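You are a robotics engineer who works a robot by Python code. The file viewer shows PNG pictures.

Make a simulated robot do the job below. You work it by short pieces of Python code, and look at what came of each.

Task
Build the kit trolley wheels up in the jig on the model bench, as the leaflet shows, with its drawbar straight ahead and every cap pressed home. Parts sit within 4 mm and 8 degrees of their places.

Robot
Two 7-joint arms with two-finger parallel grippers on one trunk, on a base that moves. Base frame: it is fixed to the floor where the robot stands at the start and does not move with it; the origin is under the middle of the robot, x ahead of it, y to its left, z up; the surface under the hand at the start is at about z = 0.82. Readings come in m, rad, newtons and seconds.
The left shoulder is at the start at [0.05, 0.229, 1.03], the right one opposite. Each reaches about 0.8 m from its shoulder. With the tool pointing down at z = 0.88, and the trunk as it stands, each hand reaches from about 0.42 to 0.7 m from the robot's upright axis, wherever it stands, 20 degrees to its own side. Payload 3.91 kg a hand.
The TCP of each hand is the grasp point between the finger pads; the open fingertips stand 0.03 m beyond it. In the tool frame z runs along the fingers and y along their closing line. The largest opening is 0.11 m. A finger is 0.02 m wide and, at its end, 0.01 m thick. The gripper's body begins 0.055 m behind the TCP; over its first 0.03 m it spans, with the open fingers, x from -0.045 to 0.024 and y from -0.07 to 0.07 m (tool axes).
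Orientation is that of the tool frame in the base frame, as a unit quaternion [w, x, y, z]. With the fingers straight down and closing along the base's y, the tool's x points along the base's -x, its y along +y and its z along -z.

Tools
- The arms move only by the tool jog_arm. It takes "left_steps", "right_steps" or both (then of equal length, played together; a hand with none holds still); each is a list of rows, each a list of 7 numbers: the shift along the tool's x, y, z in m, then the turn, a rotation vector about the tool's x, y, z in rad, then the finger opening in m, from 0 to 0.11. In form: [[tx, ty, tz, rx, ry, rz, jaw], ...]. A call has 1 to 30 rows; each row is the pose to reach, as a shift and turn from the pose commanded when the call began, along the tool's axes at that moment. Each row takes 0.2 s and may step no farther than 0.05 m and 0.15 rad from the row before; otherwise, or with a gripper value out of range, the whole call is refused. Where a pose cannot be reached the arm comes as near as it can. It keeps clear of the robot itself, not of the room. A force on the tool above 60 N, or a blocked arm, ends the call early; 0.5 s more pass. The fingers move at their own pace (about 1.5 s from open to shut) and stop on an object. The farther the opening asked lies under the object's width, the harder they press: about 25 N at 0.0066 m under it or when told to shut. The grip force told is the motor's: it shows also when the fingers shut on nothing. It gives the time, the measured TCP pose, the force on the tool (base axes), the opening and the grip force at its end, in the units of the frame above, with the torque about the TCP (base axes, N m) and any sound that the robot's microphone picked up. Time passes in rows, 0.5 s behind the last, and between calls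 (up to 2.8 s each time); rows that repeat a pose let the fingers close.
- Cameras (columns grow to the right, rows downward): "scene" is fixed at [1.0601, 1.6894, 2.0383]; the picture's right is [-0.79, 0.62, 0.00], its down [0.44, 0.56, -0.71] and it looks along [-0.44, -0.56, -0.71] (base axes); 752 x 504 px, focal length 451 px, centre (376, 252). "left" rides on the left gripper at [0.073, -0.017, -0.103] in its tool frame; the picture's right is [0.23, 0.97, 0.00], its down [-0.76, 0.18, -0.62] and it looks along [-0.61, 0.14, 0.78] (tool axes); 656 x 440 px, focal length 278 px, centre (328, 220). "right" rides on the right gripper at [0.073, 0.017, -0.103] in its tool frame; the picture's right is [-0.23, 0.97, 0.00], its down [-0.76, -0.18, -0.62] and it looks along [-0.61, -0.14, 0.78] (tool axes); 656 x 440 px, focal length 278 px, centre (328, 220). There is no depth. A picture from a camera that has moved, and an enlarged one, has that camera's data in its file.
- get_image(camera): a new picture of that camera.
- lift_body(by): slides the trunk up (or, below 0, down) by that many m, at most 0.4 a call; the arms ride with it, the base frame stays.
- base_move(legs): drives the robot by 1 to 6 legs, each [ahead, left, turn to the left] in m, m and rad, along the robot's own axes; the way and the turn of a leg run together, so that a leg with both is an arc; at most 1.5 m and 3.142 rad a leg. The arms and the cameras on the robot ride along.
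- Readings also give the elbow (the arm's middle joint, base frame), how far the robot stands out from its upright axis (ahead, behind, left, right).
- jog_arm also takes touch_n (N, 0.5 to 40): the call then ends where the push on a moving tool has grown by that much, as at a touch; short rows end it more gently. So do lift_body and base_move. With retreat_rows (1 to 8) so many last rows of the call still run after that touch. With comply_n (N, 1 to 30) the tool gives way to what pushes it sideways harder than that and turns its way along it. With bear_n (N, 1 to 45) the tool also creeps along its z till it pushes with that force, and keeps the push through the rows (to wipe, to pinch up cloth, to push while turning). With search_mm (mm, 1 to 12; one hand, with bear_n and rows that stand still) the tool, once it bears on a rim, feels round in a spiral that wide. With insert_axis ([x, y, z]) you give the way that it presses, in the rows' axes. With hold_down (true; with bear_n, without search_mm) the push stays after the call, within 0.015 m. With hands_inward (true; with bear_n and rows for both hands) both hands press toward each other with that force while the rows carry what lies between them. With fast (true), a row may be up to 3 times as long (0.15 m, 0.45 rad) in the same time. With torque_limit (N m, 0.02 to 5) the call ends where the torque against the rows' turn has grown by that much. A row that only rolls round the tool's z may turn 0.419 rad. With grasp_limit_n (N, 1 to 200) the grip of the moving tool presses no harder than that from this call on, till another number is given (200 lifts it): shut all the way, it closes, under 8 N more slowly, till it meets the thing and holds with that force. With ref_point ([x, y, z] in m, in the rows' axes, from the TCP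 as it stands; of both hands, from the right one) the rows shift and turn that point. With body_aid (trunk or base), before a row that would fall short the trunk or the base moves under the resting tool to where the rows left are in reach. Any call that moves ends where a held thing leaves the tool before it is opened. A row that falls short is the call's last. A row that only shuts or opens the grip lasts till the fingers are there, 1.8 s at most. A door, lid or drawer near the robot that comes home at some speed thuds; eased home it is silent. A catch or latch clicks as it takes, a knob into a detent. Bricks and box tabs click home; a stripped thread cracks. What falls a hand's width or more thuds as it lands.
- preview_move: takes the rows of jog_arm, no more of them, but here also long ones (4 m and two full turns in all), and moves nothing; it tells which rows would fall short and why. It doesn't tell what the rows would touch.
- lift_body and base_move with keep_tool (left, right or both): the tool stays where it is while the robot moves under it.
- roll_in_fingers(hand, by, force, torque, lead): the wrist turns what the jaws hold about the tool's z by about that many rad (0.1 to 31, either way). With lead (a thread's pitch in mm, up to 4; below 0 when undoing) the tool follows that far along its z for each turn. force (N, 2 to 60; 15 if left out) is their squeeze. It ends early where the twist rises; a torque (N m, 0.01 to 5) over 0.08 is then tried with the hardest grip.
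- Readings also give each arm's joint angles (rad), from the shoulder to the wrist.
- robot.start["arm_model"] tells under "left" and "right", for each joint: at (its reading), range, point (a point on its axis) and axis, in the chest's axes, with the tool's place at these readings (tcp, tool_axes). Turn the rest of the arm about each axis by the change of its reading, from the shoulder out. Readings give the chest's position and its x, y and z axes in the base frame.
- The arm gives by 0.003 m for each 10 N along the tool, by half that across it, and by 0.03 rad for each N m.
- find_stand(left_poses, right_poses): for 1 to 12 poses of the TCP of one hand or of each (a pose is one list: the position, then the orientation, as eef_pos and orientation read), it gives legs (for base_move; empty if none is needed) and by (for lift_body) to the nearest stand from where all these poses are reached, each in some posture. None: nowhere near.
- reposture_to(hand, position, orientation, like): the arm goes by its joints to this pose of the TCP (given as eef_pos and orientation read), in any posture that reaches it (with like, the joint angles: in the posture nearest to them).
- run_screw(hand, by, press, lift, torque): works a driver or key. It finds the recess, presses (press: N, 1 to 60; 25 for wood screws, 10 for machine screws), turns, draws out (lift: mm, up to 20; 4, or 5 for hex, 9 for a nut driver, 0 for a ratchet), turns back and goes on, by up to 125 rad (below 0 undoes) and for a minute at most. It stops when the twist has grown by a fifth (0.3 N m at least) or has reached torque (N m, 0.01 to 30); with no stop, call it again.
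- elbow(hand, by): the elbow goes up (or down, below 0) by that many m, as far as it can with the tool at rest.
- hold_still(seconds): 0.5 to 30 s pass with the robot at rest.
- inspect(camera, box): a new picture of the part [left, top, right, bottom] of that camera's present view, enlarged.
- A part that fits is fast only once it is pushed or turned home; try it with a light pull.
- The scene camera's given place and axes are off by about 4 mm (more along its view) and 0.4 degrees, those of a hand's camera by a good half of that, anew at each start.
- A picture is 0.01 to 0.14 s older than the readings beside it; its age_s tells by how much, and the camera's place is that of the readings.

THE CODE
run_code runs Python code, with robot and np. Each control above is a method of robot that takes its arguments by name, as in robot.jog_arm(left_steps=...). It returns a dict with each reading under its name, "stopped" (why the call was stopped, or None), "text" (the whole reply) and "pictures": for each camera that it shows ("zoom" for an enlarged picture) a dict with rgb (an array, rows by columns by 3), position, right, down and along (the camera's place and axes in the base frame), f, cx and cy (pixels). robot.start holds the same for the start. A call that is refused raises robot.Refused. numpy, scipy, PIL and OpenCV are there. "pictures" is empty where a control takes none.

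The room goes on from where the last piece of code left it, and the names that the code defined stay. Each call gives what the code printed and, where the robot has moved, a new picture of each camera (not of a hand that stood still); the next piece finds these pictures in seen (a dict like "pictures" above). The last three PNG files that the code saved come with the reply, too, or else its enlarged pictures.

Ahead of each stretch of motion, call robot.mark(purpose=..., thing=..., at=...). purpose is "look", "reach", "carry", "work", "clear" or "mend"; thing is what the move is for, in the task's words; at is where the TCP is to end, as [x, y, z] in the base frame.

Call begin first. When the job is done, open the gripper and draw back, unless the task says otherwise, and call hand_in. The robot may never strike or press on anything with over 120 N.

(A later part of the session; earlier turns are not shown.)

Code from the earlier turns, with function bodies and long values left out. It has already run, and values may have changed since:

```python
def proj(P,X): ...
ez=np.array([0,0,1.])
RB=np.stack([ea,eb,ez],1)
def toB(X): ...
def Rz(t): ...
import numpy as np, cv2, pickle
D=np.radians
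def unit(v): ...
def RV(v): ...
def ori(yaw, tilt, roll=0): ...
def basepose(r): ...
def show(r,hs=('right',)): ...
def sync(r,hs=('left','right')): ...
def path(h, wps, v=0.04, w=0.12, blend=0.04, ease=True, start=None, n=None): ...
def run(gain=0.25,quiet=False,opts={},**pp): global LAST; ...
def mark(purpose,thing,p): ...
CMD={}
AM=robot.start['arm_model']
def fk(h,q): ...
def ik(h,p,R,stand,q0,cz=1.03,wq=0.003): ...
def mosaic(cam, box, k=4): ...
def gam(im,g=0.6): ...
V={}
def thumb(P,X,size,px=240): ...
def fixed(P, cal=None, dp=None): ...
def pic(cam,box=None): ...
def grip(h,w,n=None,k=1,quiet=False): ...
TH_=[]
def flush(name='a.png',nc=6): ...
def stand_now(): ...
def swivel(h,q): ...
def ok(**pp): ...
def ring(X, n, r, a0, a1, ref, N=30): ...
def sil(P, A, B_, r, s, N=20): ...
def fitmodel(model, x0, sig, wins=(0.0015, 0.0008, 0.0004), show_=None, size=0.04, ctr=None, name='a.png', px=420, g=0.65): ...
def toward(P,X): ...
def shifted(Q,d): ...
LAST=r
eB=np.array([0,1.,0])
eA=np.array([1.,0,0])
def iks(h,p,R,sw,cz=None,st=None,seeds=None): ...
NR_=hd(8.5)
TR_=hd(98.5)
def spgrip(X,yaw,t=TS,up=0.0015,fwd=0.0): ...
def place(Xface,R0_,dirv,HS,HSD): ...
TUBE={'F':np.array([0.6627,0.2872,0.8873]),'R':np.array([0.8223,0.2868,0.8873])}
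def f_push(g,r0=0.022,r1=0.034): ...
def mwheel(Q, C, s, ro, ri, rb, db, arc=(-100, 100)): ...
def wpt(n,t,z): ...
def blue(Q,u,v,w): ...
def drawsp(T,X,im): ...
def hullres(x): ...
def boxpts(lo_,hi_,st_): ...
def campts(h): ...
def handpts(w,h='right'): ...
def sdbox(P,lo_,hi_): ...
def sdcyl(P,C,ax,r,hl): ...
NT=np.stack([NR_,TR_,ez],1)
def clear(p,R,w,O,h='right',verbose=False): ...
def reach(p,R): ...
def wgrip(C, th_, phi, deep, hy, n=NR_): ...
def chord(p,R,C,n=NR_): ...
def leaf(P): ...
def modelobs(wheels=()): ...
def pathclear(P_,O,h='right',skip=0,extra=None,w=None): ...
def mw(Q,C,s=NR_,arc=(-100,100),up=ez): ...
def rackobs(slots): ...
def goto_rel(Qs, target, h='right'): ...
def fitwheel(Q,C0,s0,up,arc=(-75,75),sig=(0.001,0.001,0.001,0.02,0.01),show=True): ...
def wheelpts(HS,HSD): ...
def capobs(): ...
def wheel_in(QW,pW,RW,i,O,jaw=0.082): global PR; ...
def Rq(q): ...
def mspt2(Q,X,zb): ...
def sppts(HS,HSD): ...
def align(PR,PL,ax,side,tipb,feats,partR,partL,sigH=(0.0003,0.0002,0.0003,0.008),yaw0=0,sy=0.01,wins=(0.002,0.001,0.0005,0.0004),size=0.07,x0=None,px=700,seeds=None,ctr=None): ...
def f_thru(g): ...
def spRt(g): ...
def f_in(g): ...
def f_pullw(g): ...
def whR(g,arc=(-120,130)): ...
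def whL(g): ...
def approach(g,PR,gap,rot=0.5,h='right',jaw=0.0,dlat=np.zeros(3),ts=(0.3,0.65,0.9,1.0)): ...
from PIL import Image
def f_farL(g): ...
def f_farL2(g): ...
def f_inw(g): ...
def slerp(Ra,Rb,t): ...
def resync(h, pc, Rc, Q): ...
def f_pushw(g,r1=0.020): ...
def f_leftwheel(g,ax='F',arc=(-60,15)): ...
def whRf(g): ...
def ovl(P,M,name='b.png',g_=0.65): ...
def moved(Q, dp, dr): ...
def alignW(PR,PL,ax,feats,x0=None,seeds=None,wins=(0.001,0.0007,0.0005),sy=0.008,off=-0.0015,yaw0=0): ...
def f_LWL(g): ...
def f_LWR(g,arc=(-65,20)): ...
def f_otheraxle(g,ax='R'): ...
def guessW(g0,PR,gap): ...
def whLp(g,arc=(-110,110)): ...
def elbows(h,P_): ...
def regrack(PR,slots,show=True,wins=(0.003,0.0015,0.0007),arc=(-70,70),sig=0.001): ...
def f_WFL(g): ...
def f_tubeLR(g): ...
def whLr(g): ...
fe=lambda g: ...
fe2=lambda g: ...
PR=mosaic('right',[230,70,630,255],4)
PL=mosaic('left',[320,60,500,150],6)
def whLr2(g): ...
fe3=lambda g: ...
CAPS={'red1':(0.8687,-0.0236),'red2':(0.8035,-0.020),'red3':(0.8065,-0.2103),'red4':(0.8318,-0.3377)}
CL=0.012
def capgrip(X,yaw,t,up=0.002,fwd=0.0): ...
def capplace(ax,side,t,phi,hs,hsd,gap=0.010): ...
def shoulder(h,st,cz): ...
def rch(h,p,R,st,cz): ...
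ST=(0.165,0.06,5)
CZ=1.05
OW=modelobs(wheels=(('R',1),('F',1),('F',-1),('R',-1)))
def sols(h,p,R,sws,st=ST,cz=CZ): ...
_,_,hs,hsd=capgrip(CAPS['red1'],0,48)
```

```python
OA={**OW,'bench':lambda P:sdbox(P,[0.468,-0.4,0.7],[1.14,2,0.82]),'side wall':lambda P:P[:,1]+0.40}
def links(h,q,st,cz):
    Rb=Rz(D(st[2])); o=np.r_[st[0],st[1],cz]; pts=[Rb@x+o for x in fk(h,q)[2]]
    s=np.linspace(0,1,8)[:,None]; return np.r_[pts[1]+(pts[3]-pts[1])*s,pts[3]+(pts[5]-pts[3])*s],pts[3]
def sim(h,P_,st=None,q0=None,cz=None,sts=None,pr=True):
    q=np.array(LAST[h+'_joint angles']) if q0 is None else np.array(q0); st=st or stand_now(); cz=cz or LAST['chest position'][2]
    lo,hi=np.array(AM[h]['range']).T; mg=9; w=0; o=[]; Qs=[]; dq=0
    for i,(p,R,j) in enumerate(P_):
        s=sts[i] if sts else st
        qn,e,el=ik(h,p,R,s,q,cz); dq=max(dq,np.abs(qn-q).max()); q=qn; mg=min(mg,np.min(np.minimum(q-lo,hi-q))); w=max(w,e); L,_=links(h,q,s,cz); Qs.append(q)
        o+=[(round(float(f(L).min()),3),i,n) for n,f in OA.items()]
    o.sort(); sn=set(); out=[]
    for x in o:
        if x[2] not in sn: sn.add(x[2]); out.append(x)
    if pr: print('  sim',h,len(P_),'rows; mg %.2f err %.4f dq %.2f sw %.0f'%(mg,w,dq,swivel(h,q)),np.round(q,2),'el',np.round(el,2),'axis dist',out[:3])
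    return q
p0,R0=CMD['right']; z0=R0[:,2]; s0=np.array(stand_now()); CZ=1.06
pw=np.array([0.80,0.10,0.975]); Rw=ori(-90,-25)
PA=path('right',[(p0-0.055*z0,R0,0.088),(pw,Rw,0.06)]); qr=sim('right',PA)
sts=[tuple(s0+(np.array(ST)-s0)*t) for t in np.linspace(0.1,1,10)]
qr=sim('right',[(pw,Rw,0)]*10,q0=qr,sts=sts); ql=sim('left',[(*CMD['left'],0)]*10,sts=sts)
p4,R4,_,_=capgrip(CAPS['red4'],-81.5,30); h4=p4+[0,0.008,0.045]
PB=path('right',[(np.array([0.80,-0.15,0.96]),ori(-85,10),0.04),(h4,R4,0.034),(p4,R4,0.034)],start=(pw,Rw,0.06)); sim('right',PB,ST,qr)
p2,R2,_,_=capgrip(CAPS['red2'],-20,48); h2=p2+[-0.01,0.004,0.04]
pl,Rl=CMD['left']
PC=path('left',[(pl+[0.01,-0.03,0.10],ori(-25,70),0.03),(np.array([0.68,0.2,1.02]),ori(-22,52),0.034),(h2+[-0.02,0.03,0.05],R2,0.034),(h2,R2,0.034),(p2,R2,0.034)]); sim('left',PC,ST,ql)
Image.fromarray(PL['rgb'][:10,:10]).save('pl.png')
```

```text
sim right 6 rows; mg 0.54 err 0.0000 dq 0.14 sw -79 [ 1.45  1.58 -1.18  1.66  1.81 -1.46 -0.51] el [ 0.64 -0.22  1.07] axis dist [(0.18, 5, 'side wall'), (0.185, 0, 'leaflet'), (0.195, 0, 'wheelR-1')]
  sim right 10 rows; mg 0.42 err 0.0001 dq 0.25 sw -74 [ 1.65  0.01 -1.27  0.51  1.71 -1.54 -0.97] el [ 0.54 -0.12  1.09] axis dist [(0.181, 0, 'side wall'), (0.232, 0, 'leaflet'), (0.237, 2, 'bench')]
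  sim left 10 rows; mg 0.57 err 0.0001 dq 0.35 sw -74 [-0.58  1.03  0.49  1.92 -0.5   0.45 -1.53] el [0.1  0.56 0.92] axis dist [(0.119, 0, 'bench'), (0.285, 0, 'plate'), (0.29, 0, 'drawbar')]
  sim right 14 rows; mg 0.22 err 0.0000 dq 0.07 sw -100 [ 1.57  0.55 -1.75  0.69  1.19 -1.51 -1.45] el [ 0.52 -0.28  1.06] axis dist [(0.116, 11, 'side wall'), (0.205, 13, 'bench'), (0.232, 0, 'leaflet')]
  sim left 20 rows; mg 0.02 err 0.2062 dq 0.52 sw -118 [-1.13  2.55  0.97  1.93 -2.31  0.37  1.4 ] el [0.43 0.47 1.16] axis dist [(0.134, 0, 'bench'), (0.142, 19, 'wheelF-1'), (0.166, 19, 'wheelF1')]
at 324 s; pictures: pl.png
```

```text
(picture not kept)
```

```python
def carryst(p,R,sa,sb):
    Rm=Rz(D(sb[2]-sa[2])); return np.r_[sb[:2],0]+Rm@(p-np.r_[sa[:2],0]),Rm@R
pw=np.array([0.795,-0.115,0.945]); Rw=ori(-85,8)
PA=path('right',[(p0-0.055*z0,R0,0.088),(np.array([0.805,0.05,0.965]),ori(-88,-20),0.06),(pw,Rw,0.034)]); qr=sim('right',PA)
qr=sim('right',[(pw,Rw,0)]*10,q0=qr,sts=sts)
PB=path('right',[(h4+[0,0.03,0.02],R4,0.034),(h4,R4,0.034),(p4,R4,0.034)],start=(pw,Rw,0.034)); sim('right',PB,ST,qr)
pa,Ra=np.array([0.715,0.075,0.995]),ori(-22,52)
pl1,Rl1=carryst(pa,Ra,ST,s0); print(pl1)
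PC=path('left',[(pl+[-0.01,0,0.05],slerp(Rl,Rl1,0.5),0.03),(pl1,Rl1,0.034)],n=len(PA)); ql=sim('left',PC); pathclear(PC,OW,'left')
PS=[(*carryst(pl1,Rl1,s0,s),0.034) for s in sts]; sim('left',PS,q0=ql,sts=sts); pathclear(PS,OW,'left')
PD=path('left',[(h2,R2,0.034),(p2,R2,0.034)],start=(pa,Ra,0.034)); sim('left',PD,ST,ql); pathclear(PD,OW,'left')
def handgap(pl,Rl,pr,Rr):
    A=np.concatenate(list(handpts(0.034,'left').values()))[::3]@Rl.T+pl; B=np.concatenate(list(handpts(0.034,'right').values()))[::3]@Rr.T+pr
    from scipy.spatial import cKDTree
    return cKDTree(A).query(B)[0].min()
print('hands',handgap(pa,Ra,pw,Rw),handgap(p2,R2,p4,R4),len(PA),len(PC),len(PB),len(PD))
Image.fromarray(PL['rgb'][:10,:10]).save('pl.png')
```

```text
sim right 11 rows; mg 0.20 err 0.0000 dq 0.13 sw -87 [ 1.33  1.9  -1.18  1.73  1.57 -1.81 -0.87] el [ 0.57 -0.29  1.09] axis dist [(0.11, 10, 'side wall'), (0.185, 0, 'leaflet'), (0.196, 0, 'wheelR-1')]
  sim right 10 rows; mg 0.05 err 0.0000 dq 0.16 sw -74 [ 1.57  0.37 -1.26  0.89  1.25 -1.87 -1.11] el [ 0.54 -0.23  1.07] axis dist [(0.104, 1, 'side wall'), (0.228, 4, 'bench'), (0.234, 0, 'leaflet')]
  sim right 9 rows; mg 0.14 err 0.0000 dq 0.07 sw -87 [ 1.48  0.55 -1.49  0.69  0.98 -1.58 -1.48] el [ 0.52 -0.28  1.04] axis dist [(0.115, 7, 'side wall'), (0.205, 8, 'bench'), (0.227, 1, 'leaflet')]
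[0.50238584 0.46696711 0.995     ]
  sim left 11 rows; mg 0.57 err 0.0005 dq 0.84 sw -86 [ 1.6   0.38 -1.44  1.77 -2.27  1.18  1.03] el [0.09 0.51 1.07] axis dist [(0.127, 0, 'bench'), (0.277, 3, 'drawbar'), (0.286, 0, 'plate')]
  clear [(46.6, 0, 'body', 'tray'), (84.2, 0, 'f-', 'tray'), (84.7, 0, 'f+', 'tray'), (116.4, 0, 'f+', 'plate'), (125.3, 0, 'f+', 'wheelF1'), (126.9, 0, 'f+', 'axleF')]
  sim left 10 rows; mg 0.59 err 0.0000 dq 0.00 sw -86 [ 1.6   0.38 -1.44  1.77 -2.27  1.18  1.03] el [0.48 0.41 1.07] axis dist [(0.203, 9, 'wheelF-1'), (0.21, 9, 'wheelF1'), (0.222, 9, 'drawbar')]
  clear [(43.3, 4, 'f-', 'wheelF1'), (43.6, 3, 'f+', 'wheelF1'), (47.5, 5, 'f+', 'wheelF-1'), (52.8, 5, 'f-', 'wheelF-1'), (68.6, 7, 'body', 'wheelF-1'), (73.4, 4, 'f-', 'tubeF')]
  sim left 7 rows; mg 0.38 err 0.0000 dq 0.14 sw -85 [ 1.4  -0.02 -1.58  1.16 -2.4   0.94  1.  ] el [0.5  0.29 1.01] axis dist [(0.117, 6, 'wheelF-1'), (0.143, 6, 'drawbar'), (0.144, 6, 'axleF')]
  clear [(1.6, 6, 'f+', 'tray'), (1.6, 6, 'f-', 'tray'), (33.3, 6, 'body', 'tray'), (91.8, 0, 'body', 'wheelF-1'), (108.0, 1, 'body', 'axleF'), (109.2, 6, 'f-', 'leaflet')]
hands 0.09862558588378385 0.1669293210212675 11 11 9 7
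at 324 s; pictures: pl.png
```

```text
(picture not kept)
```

```python
pw=np.array([0.80,-0.08,0.945]); Rw=ori(-85,-6)
PA=path('right',[(p0-0.055*z0,R0,0.088),(np.array([0.805,0.05,0.96]),ori(-88,-25),0.06),(pw,Rw,0.034)],v=0.035); qr=sim('right',PA)
qr=sim('right',[(pw,Rw,0)]*10,q0=qr,sts=sts)
pa,Ra=np.array([0.705,0.11,0.995]),ori(-22,52)
pl1,Rl1=carryst(pa,Ra,ST,s0)
PC=path('left',[(pl+[-0.01,0,0.05],slerp(Rl,Rl1,0.5),0.03),(pl1,Rl1,0.034)],n=len(PA)); ql=sim('left',PC)
print('hands',handgap(pa,Ra,pw,Rw)); pathclear(PA,OW)
assert ok(right=PA,left=PC)
mark('clear','wheel',pw)
grip('right',0.088)
r=run(gain=0,right=PA,left=PC)
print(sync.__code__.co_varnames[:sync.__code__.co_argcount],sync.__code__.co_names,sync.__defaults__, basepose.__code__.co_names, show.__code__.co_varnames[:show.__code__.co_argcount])
Image.fromarray(PL['rgb'][:10,:10]).save('pl.png')
```

```text
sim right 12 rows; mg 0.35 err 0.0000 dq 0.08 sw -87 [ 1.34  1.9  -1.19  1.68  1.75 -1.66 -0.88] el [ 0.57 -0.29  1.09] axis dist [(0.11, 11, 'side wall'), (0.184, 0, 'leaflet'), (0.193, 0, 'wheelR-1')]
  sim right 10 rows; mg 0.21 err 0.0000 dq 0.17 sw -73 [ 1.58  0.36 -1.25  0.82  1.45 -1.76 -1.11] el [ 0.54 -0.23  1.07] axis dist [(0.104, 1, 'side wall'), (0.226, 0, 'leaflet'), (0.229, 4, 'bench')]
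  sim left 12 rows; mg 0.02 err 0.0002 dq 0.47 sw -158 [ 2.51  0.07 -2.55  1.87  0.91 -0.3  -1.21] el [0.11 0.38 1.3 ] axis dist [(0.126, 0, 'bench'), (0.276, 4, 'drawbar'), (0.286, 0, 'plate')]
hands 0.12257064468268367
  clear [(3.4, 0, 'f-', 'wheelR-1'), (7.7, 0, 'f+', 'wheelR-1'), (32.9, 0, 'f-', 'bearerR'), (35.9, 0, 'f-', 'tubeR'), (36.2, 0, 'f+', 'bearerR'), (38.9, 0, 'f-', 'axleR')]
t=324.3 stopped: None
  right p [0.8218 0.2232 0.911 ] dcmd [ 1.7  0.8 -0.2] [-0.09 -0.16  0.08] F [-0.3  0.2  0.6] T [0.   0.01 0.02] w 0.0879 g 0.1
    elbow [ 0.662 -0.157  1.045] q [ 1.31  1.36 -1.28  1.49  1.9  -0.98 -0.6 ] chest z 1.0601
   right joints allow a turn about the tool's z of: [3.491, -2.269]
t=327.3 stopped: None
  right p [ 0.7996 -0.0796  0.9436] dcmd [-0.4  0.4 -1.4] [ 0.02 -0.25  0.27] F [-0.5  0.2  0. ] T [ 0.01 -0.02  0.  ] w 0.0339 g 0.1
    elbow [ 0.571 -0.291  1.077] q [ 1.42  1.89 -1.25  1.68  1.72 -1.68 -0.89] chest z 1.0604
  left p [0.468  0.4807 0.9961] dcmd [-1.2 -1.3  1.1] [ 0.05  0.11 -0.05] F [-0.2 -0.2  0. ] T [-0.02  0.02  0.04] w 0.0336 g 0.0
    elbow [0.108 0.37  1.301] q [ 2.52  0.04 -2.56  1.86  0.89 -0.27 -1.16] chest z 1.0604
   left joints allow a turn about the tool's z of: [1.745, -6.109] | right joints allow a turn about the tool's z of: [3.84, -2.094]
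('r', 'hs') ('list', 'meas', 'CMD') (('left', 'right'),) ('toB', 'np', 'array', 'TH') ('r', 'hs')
at 327 s; pictures: scene, right, left, pl.png
```

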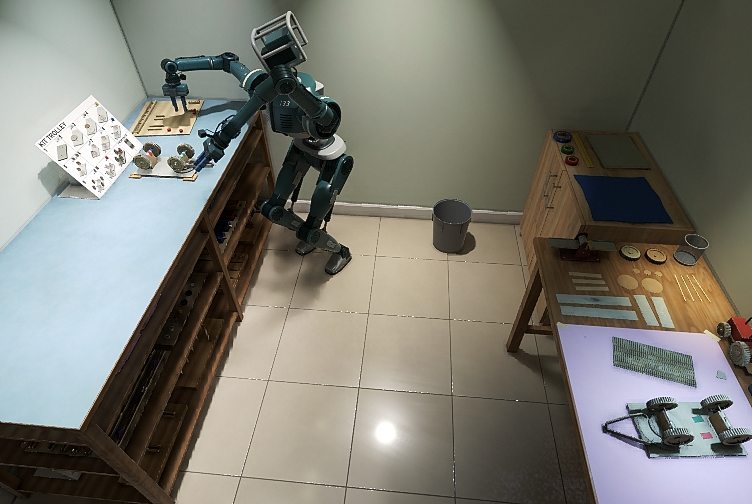

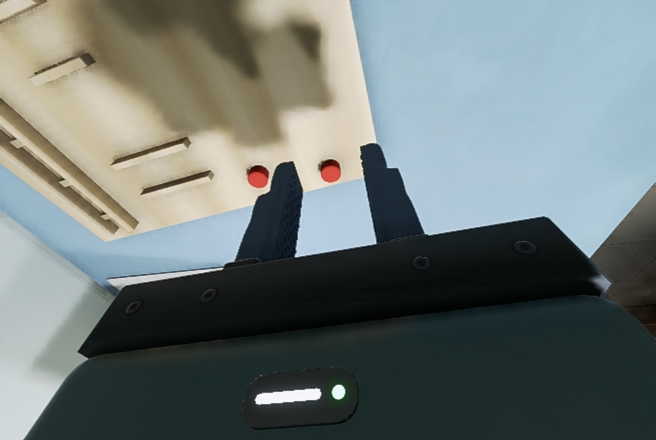

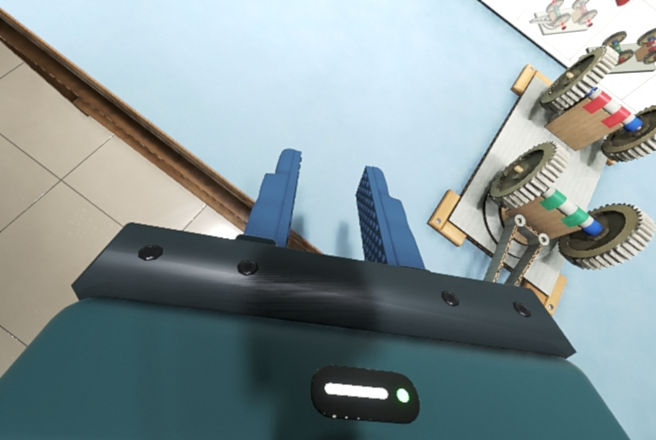

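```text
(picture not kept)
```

```python
s0=np.array(stand_now()); sts=[tuple(s0+(np.array(ST)-s0)*t) for t in np.linspace(0.1,1,10)]
pa,Ra=carryst(*CMD['left'],s0,ST)
PS=[(*carryst(*CMD['left'],s0,s),0.034) for s in sts]; sim('left',PS,sts=sts); pathclear(PS,OW,'left')
PD=path('left',[(h2,R2,0.034),(p2,R2,0.034)],start=(pa,Ra,0.034)); q=sim('left',PD,ST)
def leftcarry(p_,R_,ax,phi,hs,hsd):
    pf_,Rf_=capplace(ax,1,48,phi,hs,hsd); a=TUBE[ax][0]
    return path('left',[(p_+[0,0.005,0.05],R_,0.0),(np.array([0.5*(p_[0]+a)-0.04,0.16,1.0]),slerp(R_,Rf_,0.3),0.0),(np.array([a-0.05,0.36,0.99]),slerp(R_,Rf_,0.85),0.0),(pf_+[-0.01,0.03,0.02],Rf_,0.0),(pf_,Rf_,0.0)],start=(p_,R_,0.0))
PE=leftcarry(p2,R2,'R',45,hs,hsd); q=sim('left',PE,ST,q); pathclear(PE,OW,'left',w=0.018)
p1,R1,_,_=capgrip(CAPS['red1'],-25,48)
PF=leftcarry(p1,R1,'R',45,hs,hsd)[::-1]+[(p1,R1,0)]; q=sim('left',PF,ST,q)
PG=leftcarry(p1,R1,'F',45,hs,hsd); q=sim('left',PG,ST,q); pathclear(PG,OW,'left',w=0.018)
Image.fromarray(PL['rgb'][:10,:10]).save('pl.png')
```

```text
sim left 10 rows; mg 0.02 err 0.0000 dq 0.04 sw -158 [ 2.51  0.07 -2.55  1.87  0.91 -0.3  -1.2 ] el [0.39 0.32 1.3 ] axis dist [(0.213, 8, 'wheelF-1'), (0.236, 6, 'wheelF1'), (0.246, 8, 'tubeF')]
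  clear [(43.4, 4, 'f-', 'wheelF1'), (43.7, 5, 'f+', 'wheelF-1'), (48.1, 4, 'f+', 'wheelF1'), (48.3, 6, 'f-', 'wheelF-1'), (68.3, 8, 'body', 'wheelF-1'), (73.3, 5, 'f+', 'tubeF')]
  sim left 8 rows; mg 0.02 err 0.0001 dq 0.15 sw -155 [ 1.96 -0.33 -2.55  1.16  1.35 -0.36 -1.61] el [0.48 0.21 1.16] axis dist [(0.164, 7, 'bench'), (0.187, 7, 'wheelF-1'), (0.197, 7, 'axleF')]
  sim left 21 rows; mg 0.04 err 0.0000 dq 0.14 sw -104 [ 1.58  0.76 -1.85  0.89  2.76 -0.87 -2.35] el [0.42 0.51 1.06] axis dist [(0.176, 0, 'bench'), (0.186, 4, 'wheelF-1'), (0.193, 20, 'wheelF1')]
  clear [(8.2, 20, 'f+', 'axleR'), (8.2, 20, 'f-', 'axleR'), (14.1, 0, 'f+', 'tray'), (14.1, 0, 'f-', 'tray'), (20.6, 20, 'f+', 'wheelR1'), (20.6, 20, 'f-', 'wheelR1')]
  sim left 22 rows; mg 0.10 err 0.0000 dq 0.15 sw -131 [ 1.66 -0.29 -2.27  0.65  1.76 -0.45 -2.54] el [0.5  0.22 1.07] axis dist [(0.149, 21, 'wheelF-1'), (0.164, 21, 'bench'), (0.166, 21, 'axleF')]
  sim left 22 rows; mg 0.13 err 0.0001 dq 0.21 sw -107 [ 1.99  1.26 -2.29  1.72  2.7  -0.58 -2.29] el [0.27 0.59 1.09] axis dist [(0.155, 0, 'wheelF-1'), (0.174, 0, 'axleF'), (0.176, 0, 'bench')]
  clear [(8.2, 21, 'f+', 'axleF'), (8.2, 21, 'f-', 'axleF'), (14.3, 0, 'f+', 'tray'), (14.3, 0, 'f-', 'tray'), (20.6, 21, 'f+', 'wheelF1'), (20.6, 21, 'f-', 'wheelF1')]
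at 327 s; pictures: pl.png
```

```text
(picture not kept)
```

```python
mark('reach','red caps',h2)
r=robot.elbow(hand='left',by=-0.16); LAST=r; show(r,('left',))
def drive2(a,b,hd_,keep):
    global LAST
    s=stand_now(); v=Rz(-D(s[2]))@np.array([a-s[0],b-s[1],0]); t=D(hd_-s[2])
    A=np.array([[np.sin(t),-(1-np.cos(t))],[1-np.cos(t),np.sin(t)]])/t if abs(t)>1e-4 else np.eye(2)
    l=np.linalg.solve(A,v[:2])
    r=robot.base_move(legs=[[float(l[0]),float(l[1]),float(t)]],**({'keep_tool':keep} if keep else {})); LAST=r; sync(r); show(r,('left','right')); print(stand_now()); return r
print(swivel('left',np.array(LAST['left_joint angles'])))
PS=[(*carryst(*CMD['left'],s0,s),0.034) for s in sts]; sim('left',PS,sts=sts)
r=drive2(*ST,'right')
Image.fromarray(PL['rgb'][:10,:10]).save('pl.png')
```

```text
t=329.1 stopped: None
  left p [0.4685 0.4807 0.9964] dcmd [-0.7 -1.3  1.4] [ 0.05  0.11 -0.05] F [1.3 0.2 0.3] T [-0.01 -0.01 -0.03] w 0.0336 g 0.1
    elbow [0.051 0.505 1.139] q [ 1.87  0.48 -1.75  1.85  0.99 -0.96 -1.96] chest z 1.0618
-103.26956081656347
  sim left 10 rows; mg 0.65 err 0.0000 dq 0.01 sw -103 [ 1.87  0.49 -1.75  1.87  0.98 -0.96 -1.96] el [0.45 0.44 1.14] axis dist [(0.213, 8, 'wheelF-1'), (0.236, 6, 'wheelF1'), (0.246, 8, 'tubeF')]
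t=336.5 stopped: None
  left p [0.7034 0.11   0.9963] dcmd [0. 0. 0.] [0. 0. 0.] F [ 1.1  1.  -1.2] T [ 0.01 -0.01 -0.03] w 0.0336 g 0.0
    elbow [0.449 0.441 1.142] q [ 1.86  0.48 -1.75  1.86  0.98 -0.96 -1.96] chest z 1.0649
  right p [ 0.7979 -0.0787  0.9451] dcmd [0. 0. 0.] [0. 0. 0.] F [ 0.3 -0.2  0. ] T [-0.02 -0.03  0.02] w 0.0339 g 0.0
    elbow [ 0.538 -0.23   1.07 ] q [ 1.57  0.36 -1.25  0.82  1.45 -1.75 -1.11] chest z 1.0649
(np.float64(0.16309829727685585), np.float64(0.05684501231761991), np.float64(5.537659324872597))
at 337 s; pictures: scene, left, pl.png
```

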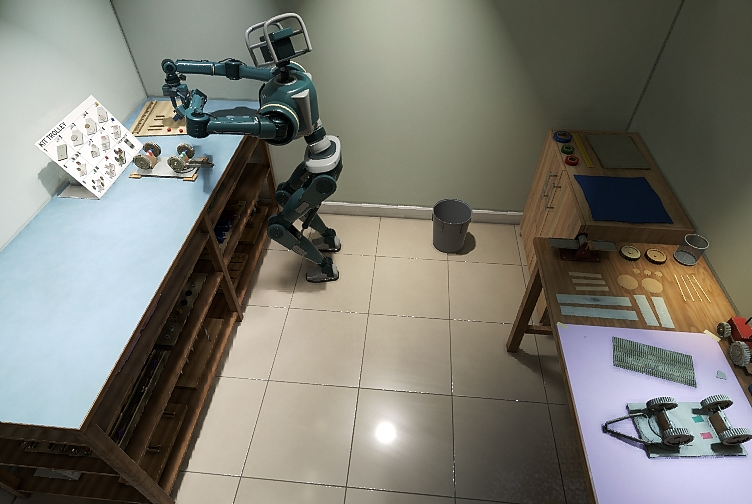

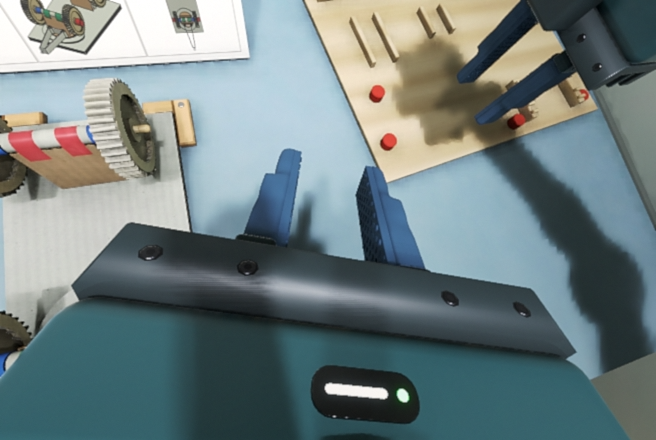

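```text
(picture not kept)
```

```python
PL=mosaic('left',[350,60,656,190],4); PR=mosaic('right',[230,140,380,210],6)
def capring(X,r=0.009,z=0.8388): return ring(np.array([X[0],X[1],z]),ez,r,0,350,eA,20)
for P,nm in ((PL,'b.png'),(PR,'c.png')):
    Q=fixed(P); im=gam(P['rgb'],0.7)
    for k,X in CAPS.items():
        for u,v in proj(Q,capring(X)[0]): cv2.circle(im,(int(u),int(v)),1,(0,255,0),-1)
    for a in np.arange(0.6,1.0,0.01):
        u,v=proj(Q,np.array([a,-0.40,0.82])); cv2.circle(im,(int(u),int(v)),2,(255,0,255),-1)
    Image.fromarray(im).save(nm)
```

```text
Traceback (most recent call last):
  File "code228", line 1, in <module>
    PL=mosaic('left',[350,60,656,190],4); PR=mosaic('right',[230,140,380,210],6)
  File "code17", line 11, in pic
    Q=PB(P); Q['cam']=cam
TypeError: 'list' object is not callable
at 337 s; pictures: 1348_zoom.png
```

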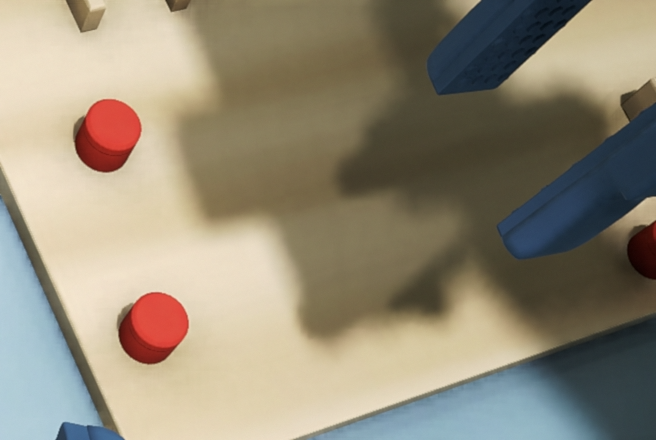

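```python
import types
def allnames(c):
    s=set(c.co_names)
    for k in c.co_consts:
        if isinstance(k,types.CodeType): s|=allnames(k)
    return s
new='PA PB PC PD PE PF PG PS R1 R2 R4 p1 p2 p4 h2 h4 s0 sim links sols ST CZ CL OA OW CAPS CWL WFL NAMES moved shoulder ovl slerp elbows resync pa pw pl Ra Rw Rl hs hsd ql qr z0 rch src fe M Z im Q E'.split()
for n,f in list(globals().items()):
    if isinstance(f,types.FunctionType) and f.__code__.co_filename.startswith('code'):
        k=int(f.__code__.co_filename[4:]) if f.__code__.co_filename[4:].isdigit() else -1
        hit=allnames(f.__code__)&set(new)
        if hit and k<185: print(n,f.__code__.co_filename,hit)
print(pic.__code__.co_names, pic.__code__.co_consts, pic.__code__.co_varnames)
print(toB(np.array([0,0,0.])),toB(np.array([1,0,0.])),RB)
print({k:(type(v).__name__,getattr(v,'shape',None)) for k,v in V['w1g'].items()})
print({k:(type(v).__name__,getattr(v,'shape',None)) for k,v in seen['left'].items()})
```

```text
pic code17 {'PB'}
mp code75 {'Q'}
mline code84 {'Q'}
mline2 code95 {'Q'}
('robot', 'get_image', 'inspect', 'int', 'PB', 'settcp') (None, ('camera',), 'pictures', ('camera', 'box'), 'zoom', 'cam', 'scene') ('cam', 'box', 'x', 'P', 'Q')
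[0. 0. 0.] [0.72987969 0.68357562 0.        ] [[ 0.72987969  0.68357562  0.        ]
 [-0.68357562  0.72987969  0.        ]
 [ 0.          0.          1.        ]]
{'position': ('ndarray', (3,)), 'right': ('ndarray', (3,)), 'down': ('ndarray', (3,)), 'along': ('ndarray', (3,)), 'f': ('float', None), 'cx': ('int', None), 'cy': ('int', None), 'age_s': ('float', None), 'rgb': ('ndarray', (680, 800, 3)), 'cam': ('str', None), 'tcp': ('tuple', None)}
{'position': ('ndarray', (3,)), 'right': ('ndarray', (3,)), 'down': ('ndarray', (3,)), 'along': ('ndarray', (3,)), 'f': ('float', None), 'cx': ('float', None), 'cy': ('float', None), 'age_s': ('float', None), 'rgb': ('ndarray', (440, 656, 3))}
at 337 s; pictures: none, as the robot has not moved
```

```python
def PB(P):
    Q=dict(P)
    for k in ('position','right','down','along'): Q[k]=toB(np.array(P[k]))
    return Q
PL=mosaic('left',[350,60,656,190],4); PR=mosaic('right',[230,140,380,210],6)
def capring(X,r=0.009,z=0.8388): return ring(np.array([X[0],X[1],z]),ez,r,0,350,eA,20)
for P,nm in ((PL,'b.png'),(PR,'c.png')):
    Q=fixed(P); im=gam(P['rgb'],0.7); print(Q['tcp'][0],Q['position'])
    for k,X in CAPS.items():
        for u,v in proj(Q,capring(X)[0]): cv2.circle(im,(int(u),int(v)),1,(0,255,0),-1)
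    for a in np.arange(0.6,1.0,0.01):
        u,v=proj(Q,np.array([a,-0.40,0.82])); cv2.circle(im,(int(u),int(v)),2,(255,0,255),-1)
    Image.fromarray(im).save(nm)
```

```text
[0.7037302  0.10906274 0.99678895] [0.67459422 0.14022574 1.12046368]
[ 0.79862281 -0.07783305  0.94371451] [ 0.78970237 -0.1608684   1.04063801]
at 337 s; pictures: b.png, c.png
```

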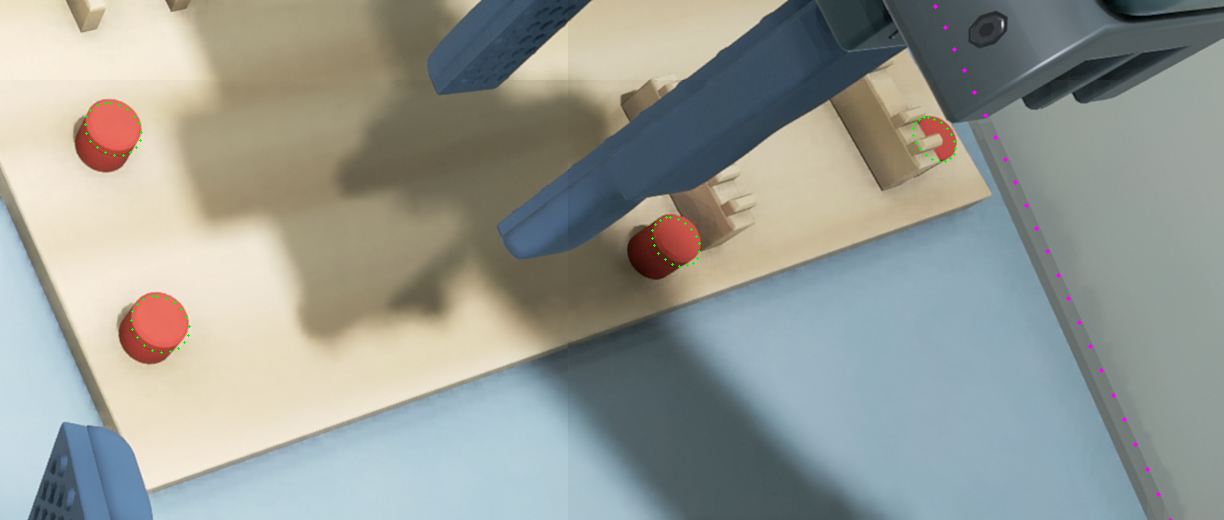

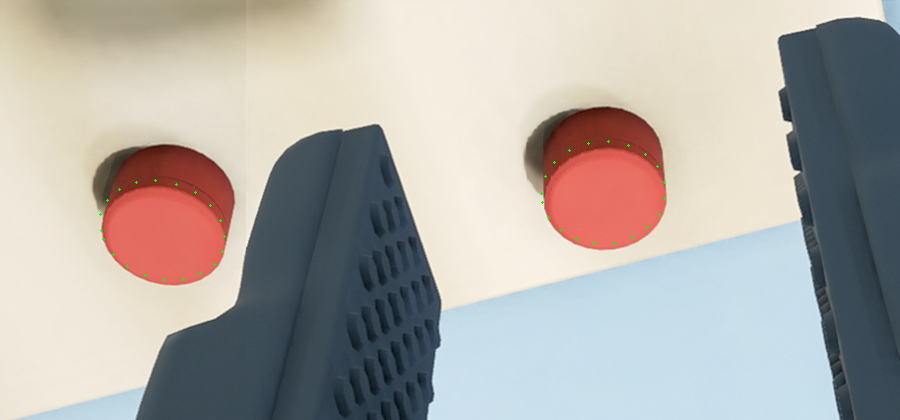

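```python
X4=np.array([*CAPS['red4'],0.836]); o=[]
for k,P in V.items():
    try:
        Q=fixed(P) if P.get('cam')!='scene' else P
        v=X4-Q['position']; dep=v@Q['along']
        if dep<=0: continue
        u,w=proj(Q,X4); H,W=Q['rgb'].shape[:2]
        if 0<u<W and 0<w<H: o.append((Q['f']/dep/1000,k,np.round(Q['position'],2)))
    except Exception as e: pass
o.sort(key=lambda t:-t[0]); print([(round(a,1),k,p.tolist()) for a,k,p in o[:14]])
TH_.clear()
for a,k,p in o[:9]:
    T=thumb(fixed(V[k]),X4,0.12,380); im=gam(T['rgb'],0.7); cv2.putText(im,k,(5,20),0,0.7,(0,255,0),2); TH_.append(im)
PL=mosaic('left',[545,65,610,120],6); T=thumb(fixed(PL),X4,0.12,380); TH_.append(gam(T['rgb'],0.7))
flush()
```

```text
[(np.float64(12.4), 'y3', [0.84, -0.25, 0.94]), (np.float64(12.4), 'y2', [0.84, -0.25, 0.94]), (np.float64(9.5), 'r10', [0.92, -0.26, 0.98]), (np.float64(8.4), 'r9', [0.91, -0.26, 1.02]), (np.float64(8.2), 'y1', [0.84, -0.24, 0.99]), (np.float64(6.6), 'y1b', [0.84, -0.24, 0.99]), (np.float64(6.3), 'r6', [0.93, -0.18, 1.07]), (np.float64(6.0), 'trayC', [0.87, -0.18, 1.04]), (np.float64(4.7), 'r2b', [0.85, -0.12, 1.17]), (np.float64(3.9), 'r1', [0.66, -0.21, 1.26]), (np.float64(2.2), 'l2', [0.45, 0.55, 1.08]), (np.float64(1.9), 'ax2l', [0.49, 0.56, 0.99]), (np.float64(1.9), 'ax2l3', [0.49, 0.56, 0.99]), (np.float64(1.9), 'ft_l', [0.49, 0.56, 0.99])]
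at 337 s; pictures: none, as the robot has not moved
```

```python
TH_.clear()
for k in ('y3','r10','r9','y1','r6','trayC'):
    T=thumb(fixed(V[k]),X4,0.10,560); im=gam(T['rgb'],0.7); cv2.putText(im,k,(5,20),0,0.7,(0,255,0),2); TH_.append(im)
Image.fromarray(np.vstack([np.hstack(TH_[:3]),np.hstack(TH_[3:])])).save('comb.png'); TH_.clear()
Image.fromarray(cv2.resize(gam(PL['rgb'],0.7),None,fx=2,fy=2,interpolation=cv2.INTER_CUBIC)).save('comb2.png')
```

```text
at 337 s; pictures: comb.png, comb2.png
```

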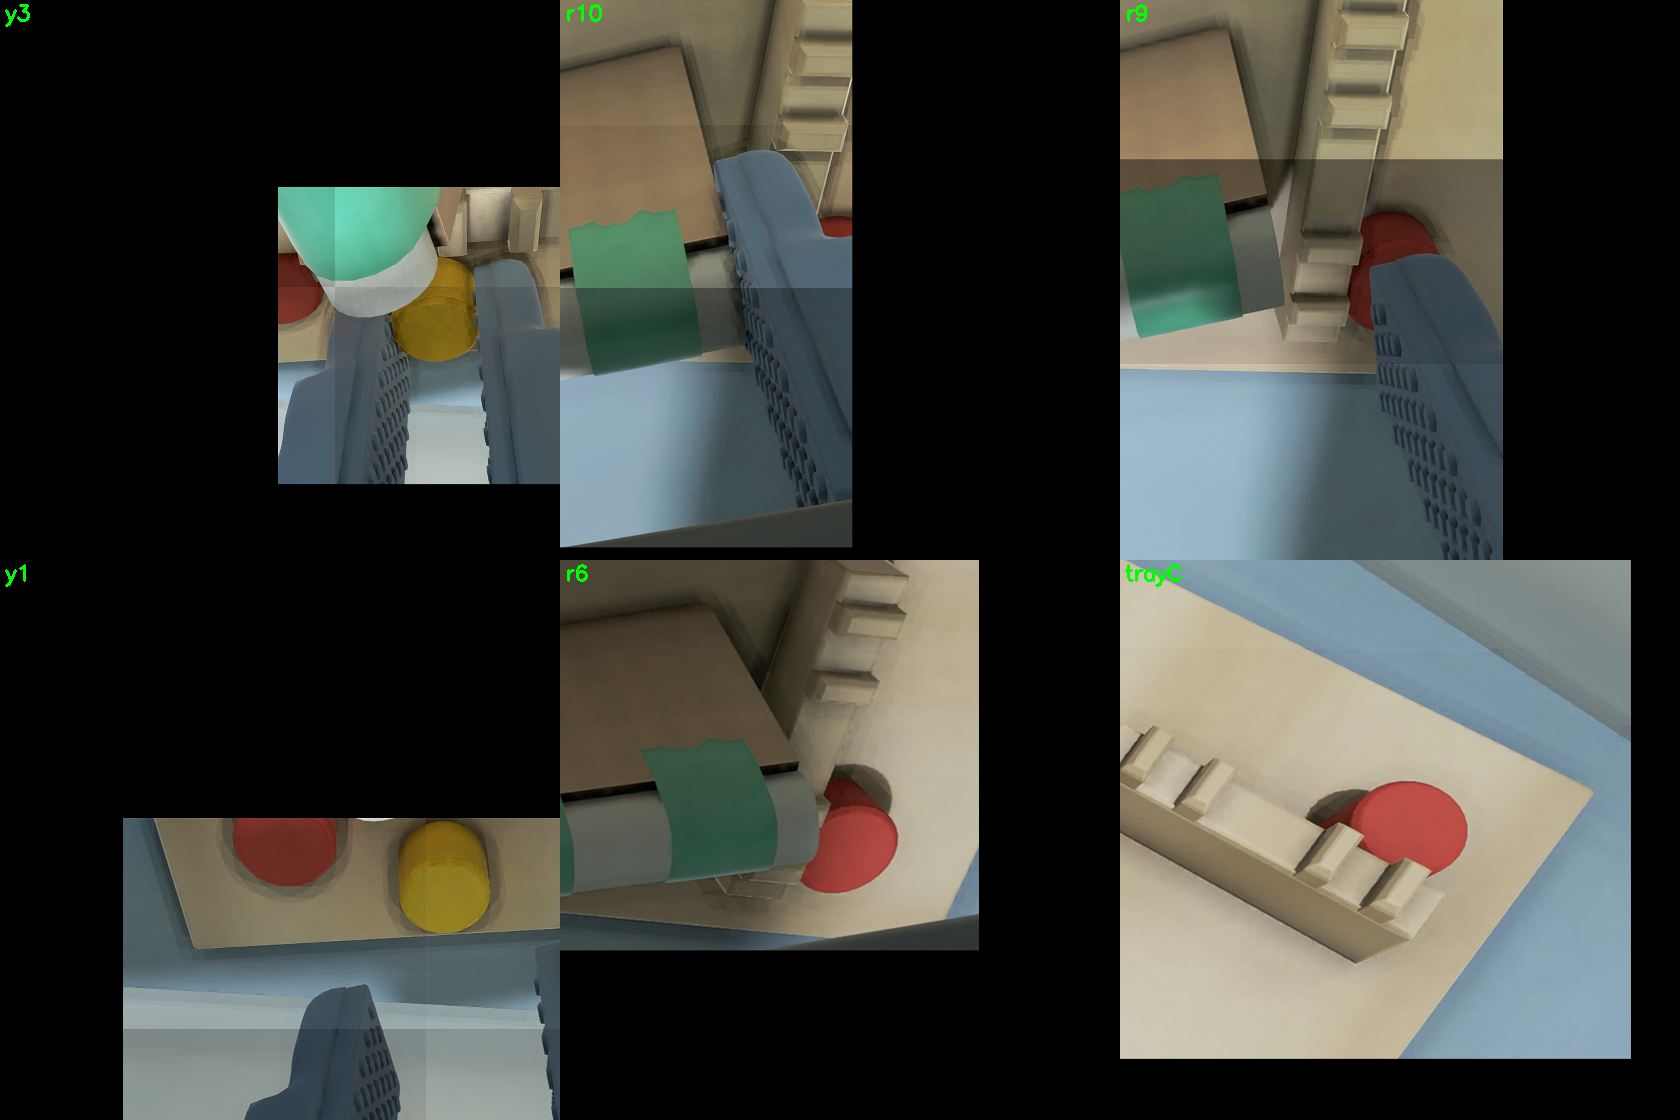

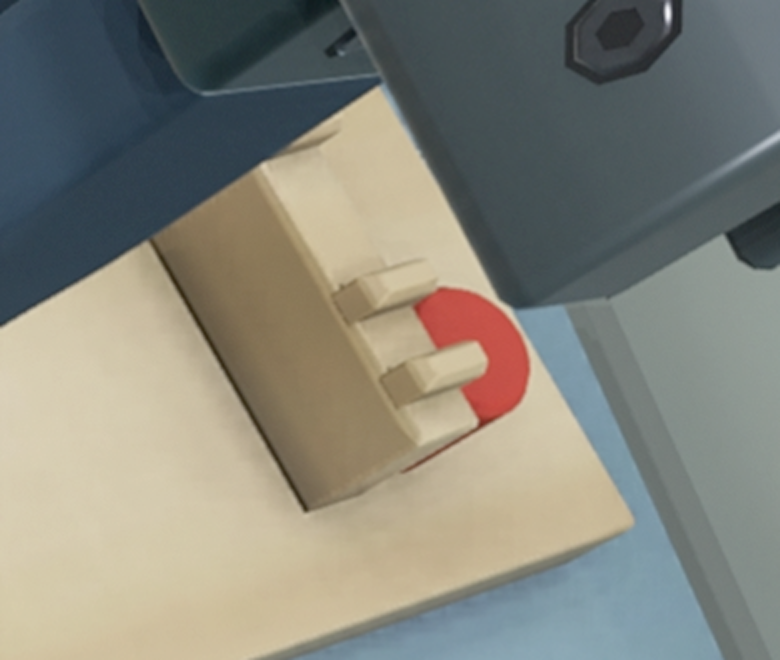

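```python
TC=thumb(fixed(V['trayC']),X4,0.10,560); QLz=fixed(PL)
def trayf(p): return np.array([p@NR_,p@TR_,p[2]])
print('TR_',TR_)
def ray(Q,u,v): return unit(Q['along']+(u-Q['cx'])/Q['f']*Q['right']+(v-Q['cy'])/Q['f']*Q['down'])
def hitz(Q,u,v,z): d=ray(Q,u,v); return Q['position']+d*(z-Q['position'][2])/d[2]
def hitb(Q,u,v,b): d=ray(Q,u,v); return Q['position']+d*(b-Q['position']@TR_)/(d@TR_)
for Q,pts in ((TC,dict(bot=(236,403),tl=(290,378),tr=(327,333),peg1l=(262,343),peg1r=(298,303),peg2l=(196,303),peg2r=(233,268),peg3l=(71,240),cap=(290,270),corner=(472,232))),
              (QLz,dict(bot=(153,255.5),tl=(209,224),tr=(239,211),peg1l=(210,187),peg1r=(241,176),peg2l=(187,146),peg2r=(216,134),corner=(316.5,261.5)))):
    B=trayf(hitz(Q,*pts['bot'],0.8268)); T=trayf(hitb(Q,*pts['tl'],B[1])); print('bottom',B.round(4),'top',T.round(4),'right',trayf(hitz(Q,*pts['tr'],T[2])).round(4))
    P1=trayf(hitb(Q,*pts['peg1l'],B[1]-0.0005)); 
    for k in pts:
        if k.startswith('peg'): print('  ',k,trayf(hitz(Q,*pts[k],P1[2])).round(4))
    print('   tray corner',trayf(hitz(Q,*pts['corner'],0.8268)).round(4))
    if 'cap' in pts: print('   cap',trayf(hitz(Q,*pts['cap'],0.8388)).round(4),trayf(X4).round(4))
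print(trayf(np.array([*CAPS['red3'],0.83])))
# cap size from the right camera's view
PR=mosaic('right',[230,140,380,210],6); Q0=fixed(PR)
def mcap(x,Q=Q0):
    M=[]
    for c in (x[0:2],x[2:4]):
        B=np.r_[c,0.8268]; w=toward(Q,B); T=B+x[4]*ez
        M+=[(Q,ring(B,ez,x[5],-60,60,w,16),{}),(Q,ring(T,ez,x[5],110,250,w,16),{})]+[(Q,sil(Q,B+0.001*ez,T-0.001*ez,x[5],s,8),{}) for s in (1,-1)]
    return M
x=fitmodel(mcap,np.r_[CAPS['red1'],CAPS['red2'],0.013,0.009],[0.002]*4+[0.002,0.0005],wins=(0.002,0.001,0.0005)); ovl(Q0,mcap(x),'c.png')
```

```text
TR_ [-0.14780941  0.98901586  0.        ]
bottom [ 0.7633 -0.4393  0.8268] top [ 0.7637 -0.4393  0.8403] right [ 0.7633 -0.4494  0.8403]
   peg1l [ 0.7717 -0.4398  0.844 ]
   peg1r [ 0.771  -0.4489  0.844 ]
   peg2l [ 0.7837 -0.4405  0.844 ]
   peg2r [ 0.7823 -0.449   0.844 ]
   peg3l [ 0.8061 -0.4397  0.844 ]
   tray corner [ 0.7491 -0.4883  0.8268]
   cap [ 0.7733 -0.4573  0.8388] [ 0.7727 -0.4569  0.836 ]
bottom [ 0.7641 -0.441   0.8268] top [ 0.7637 -0.441   0.8397] right [ 0.7644 -0.4519  0.8397]
   peg1l [ 0.7712 -0.4415  0.8432]
   peg1r [ 0.7715 -0.4524  0.8432]
   peg2l [ 0.7826 -0.4418  0.8432]
   peg2r [ 0.7832 -0.4522  0.8432]
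   tray corner [ 0.7493 -0.4893  0.8268]
[ 0.76655697 -0.32719833  0.83      ]
  fit [ 0.8694 -0.0218  0.8035 -0.018   0.0108  0.009 ] sd*1e3 [0.03 0.05 0.03 0.05 0.1  0.02] res [0.02 0.03 0.02 0.02 0.03 0.02 0.07 0.02]
at 337 s; pictures: c.png
```

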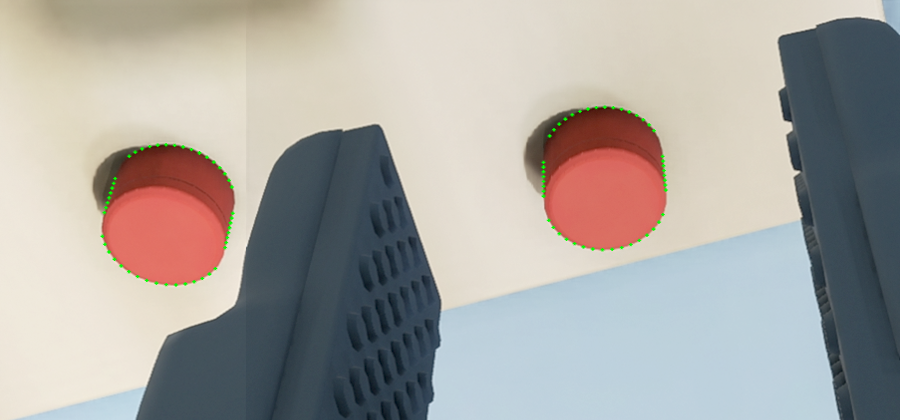

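```python
CL=0.011; CAPS['red1']=(0.869,-0.0228); CAPS['red2']=(0.8035,-0.019)
CAPS['red4']=tuple((0.7733*NR_-0.4583*TR_)[:2])
PL=mosaic('left',[490,85,560,140],6); QLz=fixed(PL)
def combobs(b0):
    O={'body':lambda P:sdbox(P@NT,[0.7635,b0-0.010,0.8],[0.825,b0,0.8402])}
    for i,a in enumerate((0.7713,0.783,0.806,0.8177)): O['peg%d'%i]=(lambda a:lambda P:sdbox(P@NT,[a-0.002,b0-0.010,0.8],[a+0.002,b0,0.844]))(a)
    return O
im=cv2.resize(gam(PL['rgb'],0.7),None,fx=2,fy=2,interpolation=cv2.INTER_CUBIC)
Q=shifted(QLz,np.array([0,0.0017,0]))
for a,b,z in [(0.7635,b,z) for b in (-0.3393,-0.3493) for z in (0.8268,0.8402)]+[(a,b,0.844) for a in (0.7713,0.783) for b in (-0.3393,-0.3493)]:
    u,v=proj(Q,a*NR_+b*TR_+z*ez); cv2.circle(im,(int(2*u),int(2*v)),3,(0,0,255),-1)
for u,v in proj(Q,capring(CAPS['red3'],z=0.8376)[0]): cv2.circle(im,(int(2*u),int(2*v)),2,(0,255,0),-1)
Image.fromarray(im).save('c.png')
OC3=combobs(-0.3393)
for t in (42,48):
  for yaw in (-70,-60,-50,-40):
    p,R,_,_=capgrip(CAPS['red3'],yaw,t); print(t,yaw,'%.1f %.1f'%(clear(p,R,0.018,OC3)*1000,clear(p,R,0.028,OC3)*1000),round(rch('right',p,R,stand_now(),1.065),3))
```

```text
42 -70 0.9 1.1 0.533
42 -60 0.7 4.2 0.51
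42 -50 -1.2 2.0 0.488
42 -40 -1.3 -0.1 0.469
48 -70 2.2 2.5 0.533
48 -60 1.6 5.5 0.506
48 -50 -0.2 3.2 0.482
48 -40 -0.7 0.8 0.46
at 337 s; pictures: c.png
```

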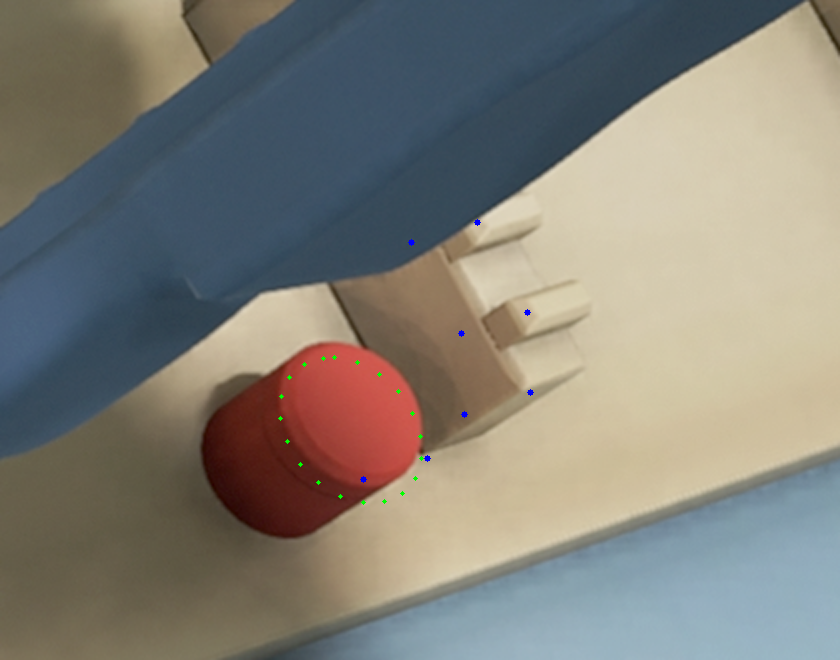

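```python
CAPS['red3']=tuple((0.7680*NR_-0.3272*TR_)[:2])
OC3={**combobs(-0.3493),**{k+'b':f for k,f in combobs(-0.4393).items()}}
p3,R3,hsR,hsdR=capgrip(CAPS['red3'],-62,48); h3=p3-0.03*R3[:,2]+[0,0,0.005]
P_=path('right',[(h3-0.02*R3[:,2]+[0,0,0.01],slerp(CMD['right'][1],R3,0.85),0.03),(h3,R3,0.03)],w=0.11)
q=sim('right',P_); pathclear(P_,OC3); clear(p3,R3,0.03,OC3,verbose=True); sim('right',[(p3,R3,0)],q0=q)
print(min(handgap(*CMD['left'],p,R) for p,R,_ in P_))
pf,Rf=capplace('R',-1,48,30,hsR,hsdR)
PT=path('right',[(p3+[0,0,0.05],R3,0.0),(np.array([0.80,0.02,0.93]),slerp(R3,Rf,0.7),0.0),(pf-0.03*eB,Rf,0.0),(pf,Rf,0.0)],start=(p3,R3,0.0)); sim('right',PT,q0=q); pathclear(PT,{**OW,**capobs()},w=0.018,skip=2)
print(ok(right=P_))
```

```text
sim right 12 rows; mg 0.21 err 0.0000 dq 0.07 sw -98 [ 1.56  0.51 -1.74  1.33  0.85 -1.76 -1.15] el [ 0.53 -0.27  1.06] axis dist [(0.126, 9, 'side wall'), (0.189, 11, 'bench'), (0.23, 0, 'leaflet')]
  clear [(26.7, 11, 'f+', 'tray'), (26.7, 11, 'f-', 'tray'), (40.1, 11, 'f+', 'peg0'), (40.2, 11, 'f+', 'body'), (43.4, 11, 'f-', 'peg1'), (43.8, 11, 'f-', 'peg0')]
    [(np.float64(7.9), 'f+', 'body'), (np.float64(12.4), 'f+', 'peg0'), (np.float64(15.2), 'f-', 'peg1'), (np.float64(15.4), 'f-', 'body')]
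  sim right 1 rows; mg 0.32 err 0.0000 dq 0.08 sw -99 [ 1.52  0.52 -1.76  1.27  0.82 -1.68 -1.17] el [ 0.52 -0.28  1.05] axis dist [(0.123, 0, 'side wall'), (0.164, 0, 'bench'), (0.241, 0, 'leaflet')]
0.0701748100741594
  sim right 18 rows; mg 0.28 err 0.0000 dq 0.10 sw -63 [ 1.28  0.14 -1.14  1.    1.32 -0.88 -0.97] el [ 0.54 -0.16  0.99] axis dist [(0.12, 1, 'side wall'), (0.164, 16, 'bench'), (0.213, 17, 'wheelR-1')]
  clear [(8.2, 17, 'f+', 'axleR'), (8.2, 17, 'f-', 'axleR'), (20.6, 17, 'f+', 'wheelR-1'), (20.6, 17, 'f-', 'wheelR-1'), (34.1, 17, 'f+', 'plate'), (38.4, 2, 'f+', 'red3')]
True
at 337 s; pictures: scene
```

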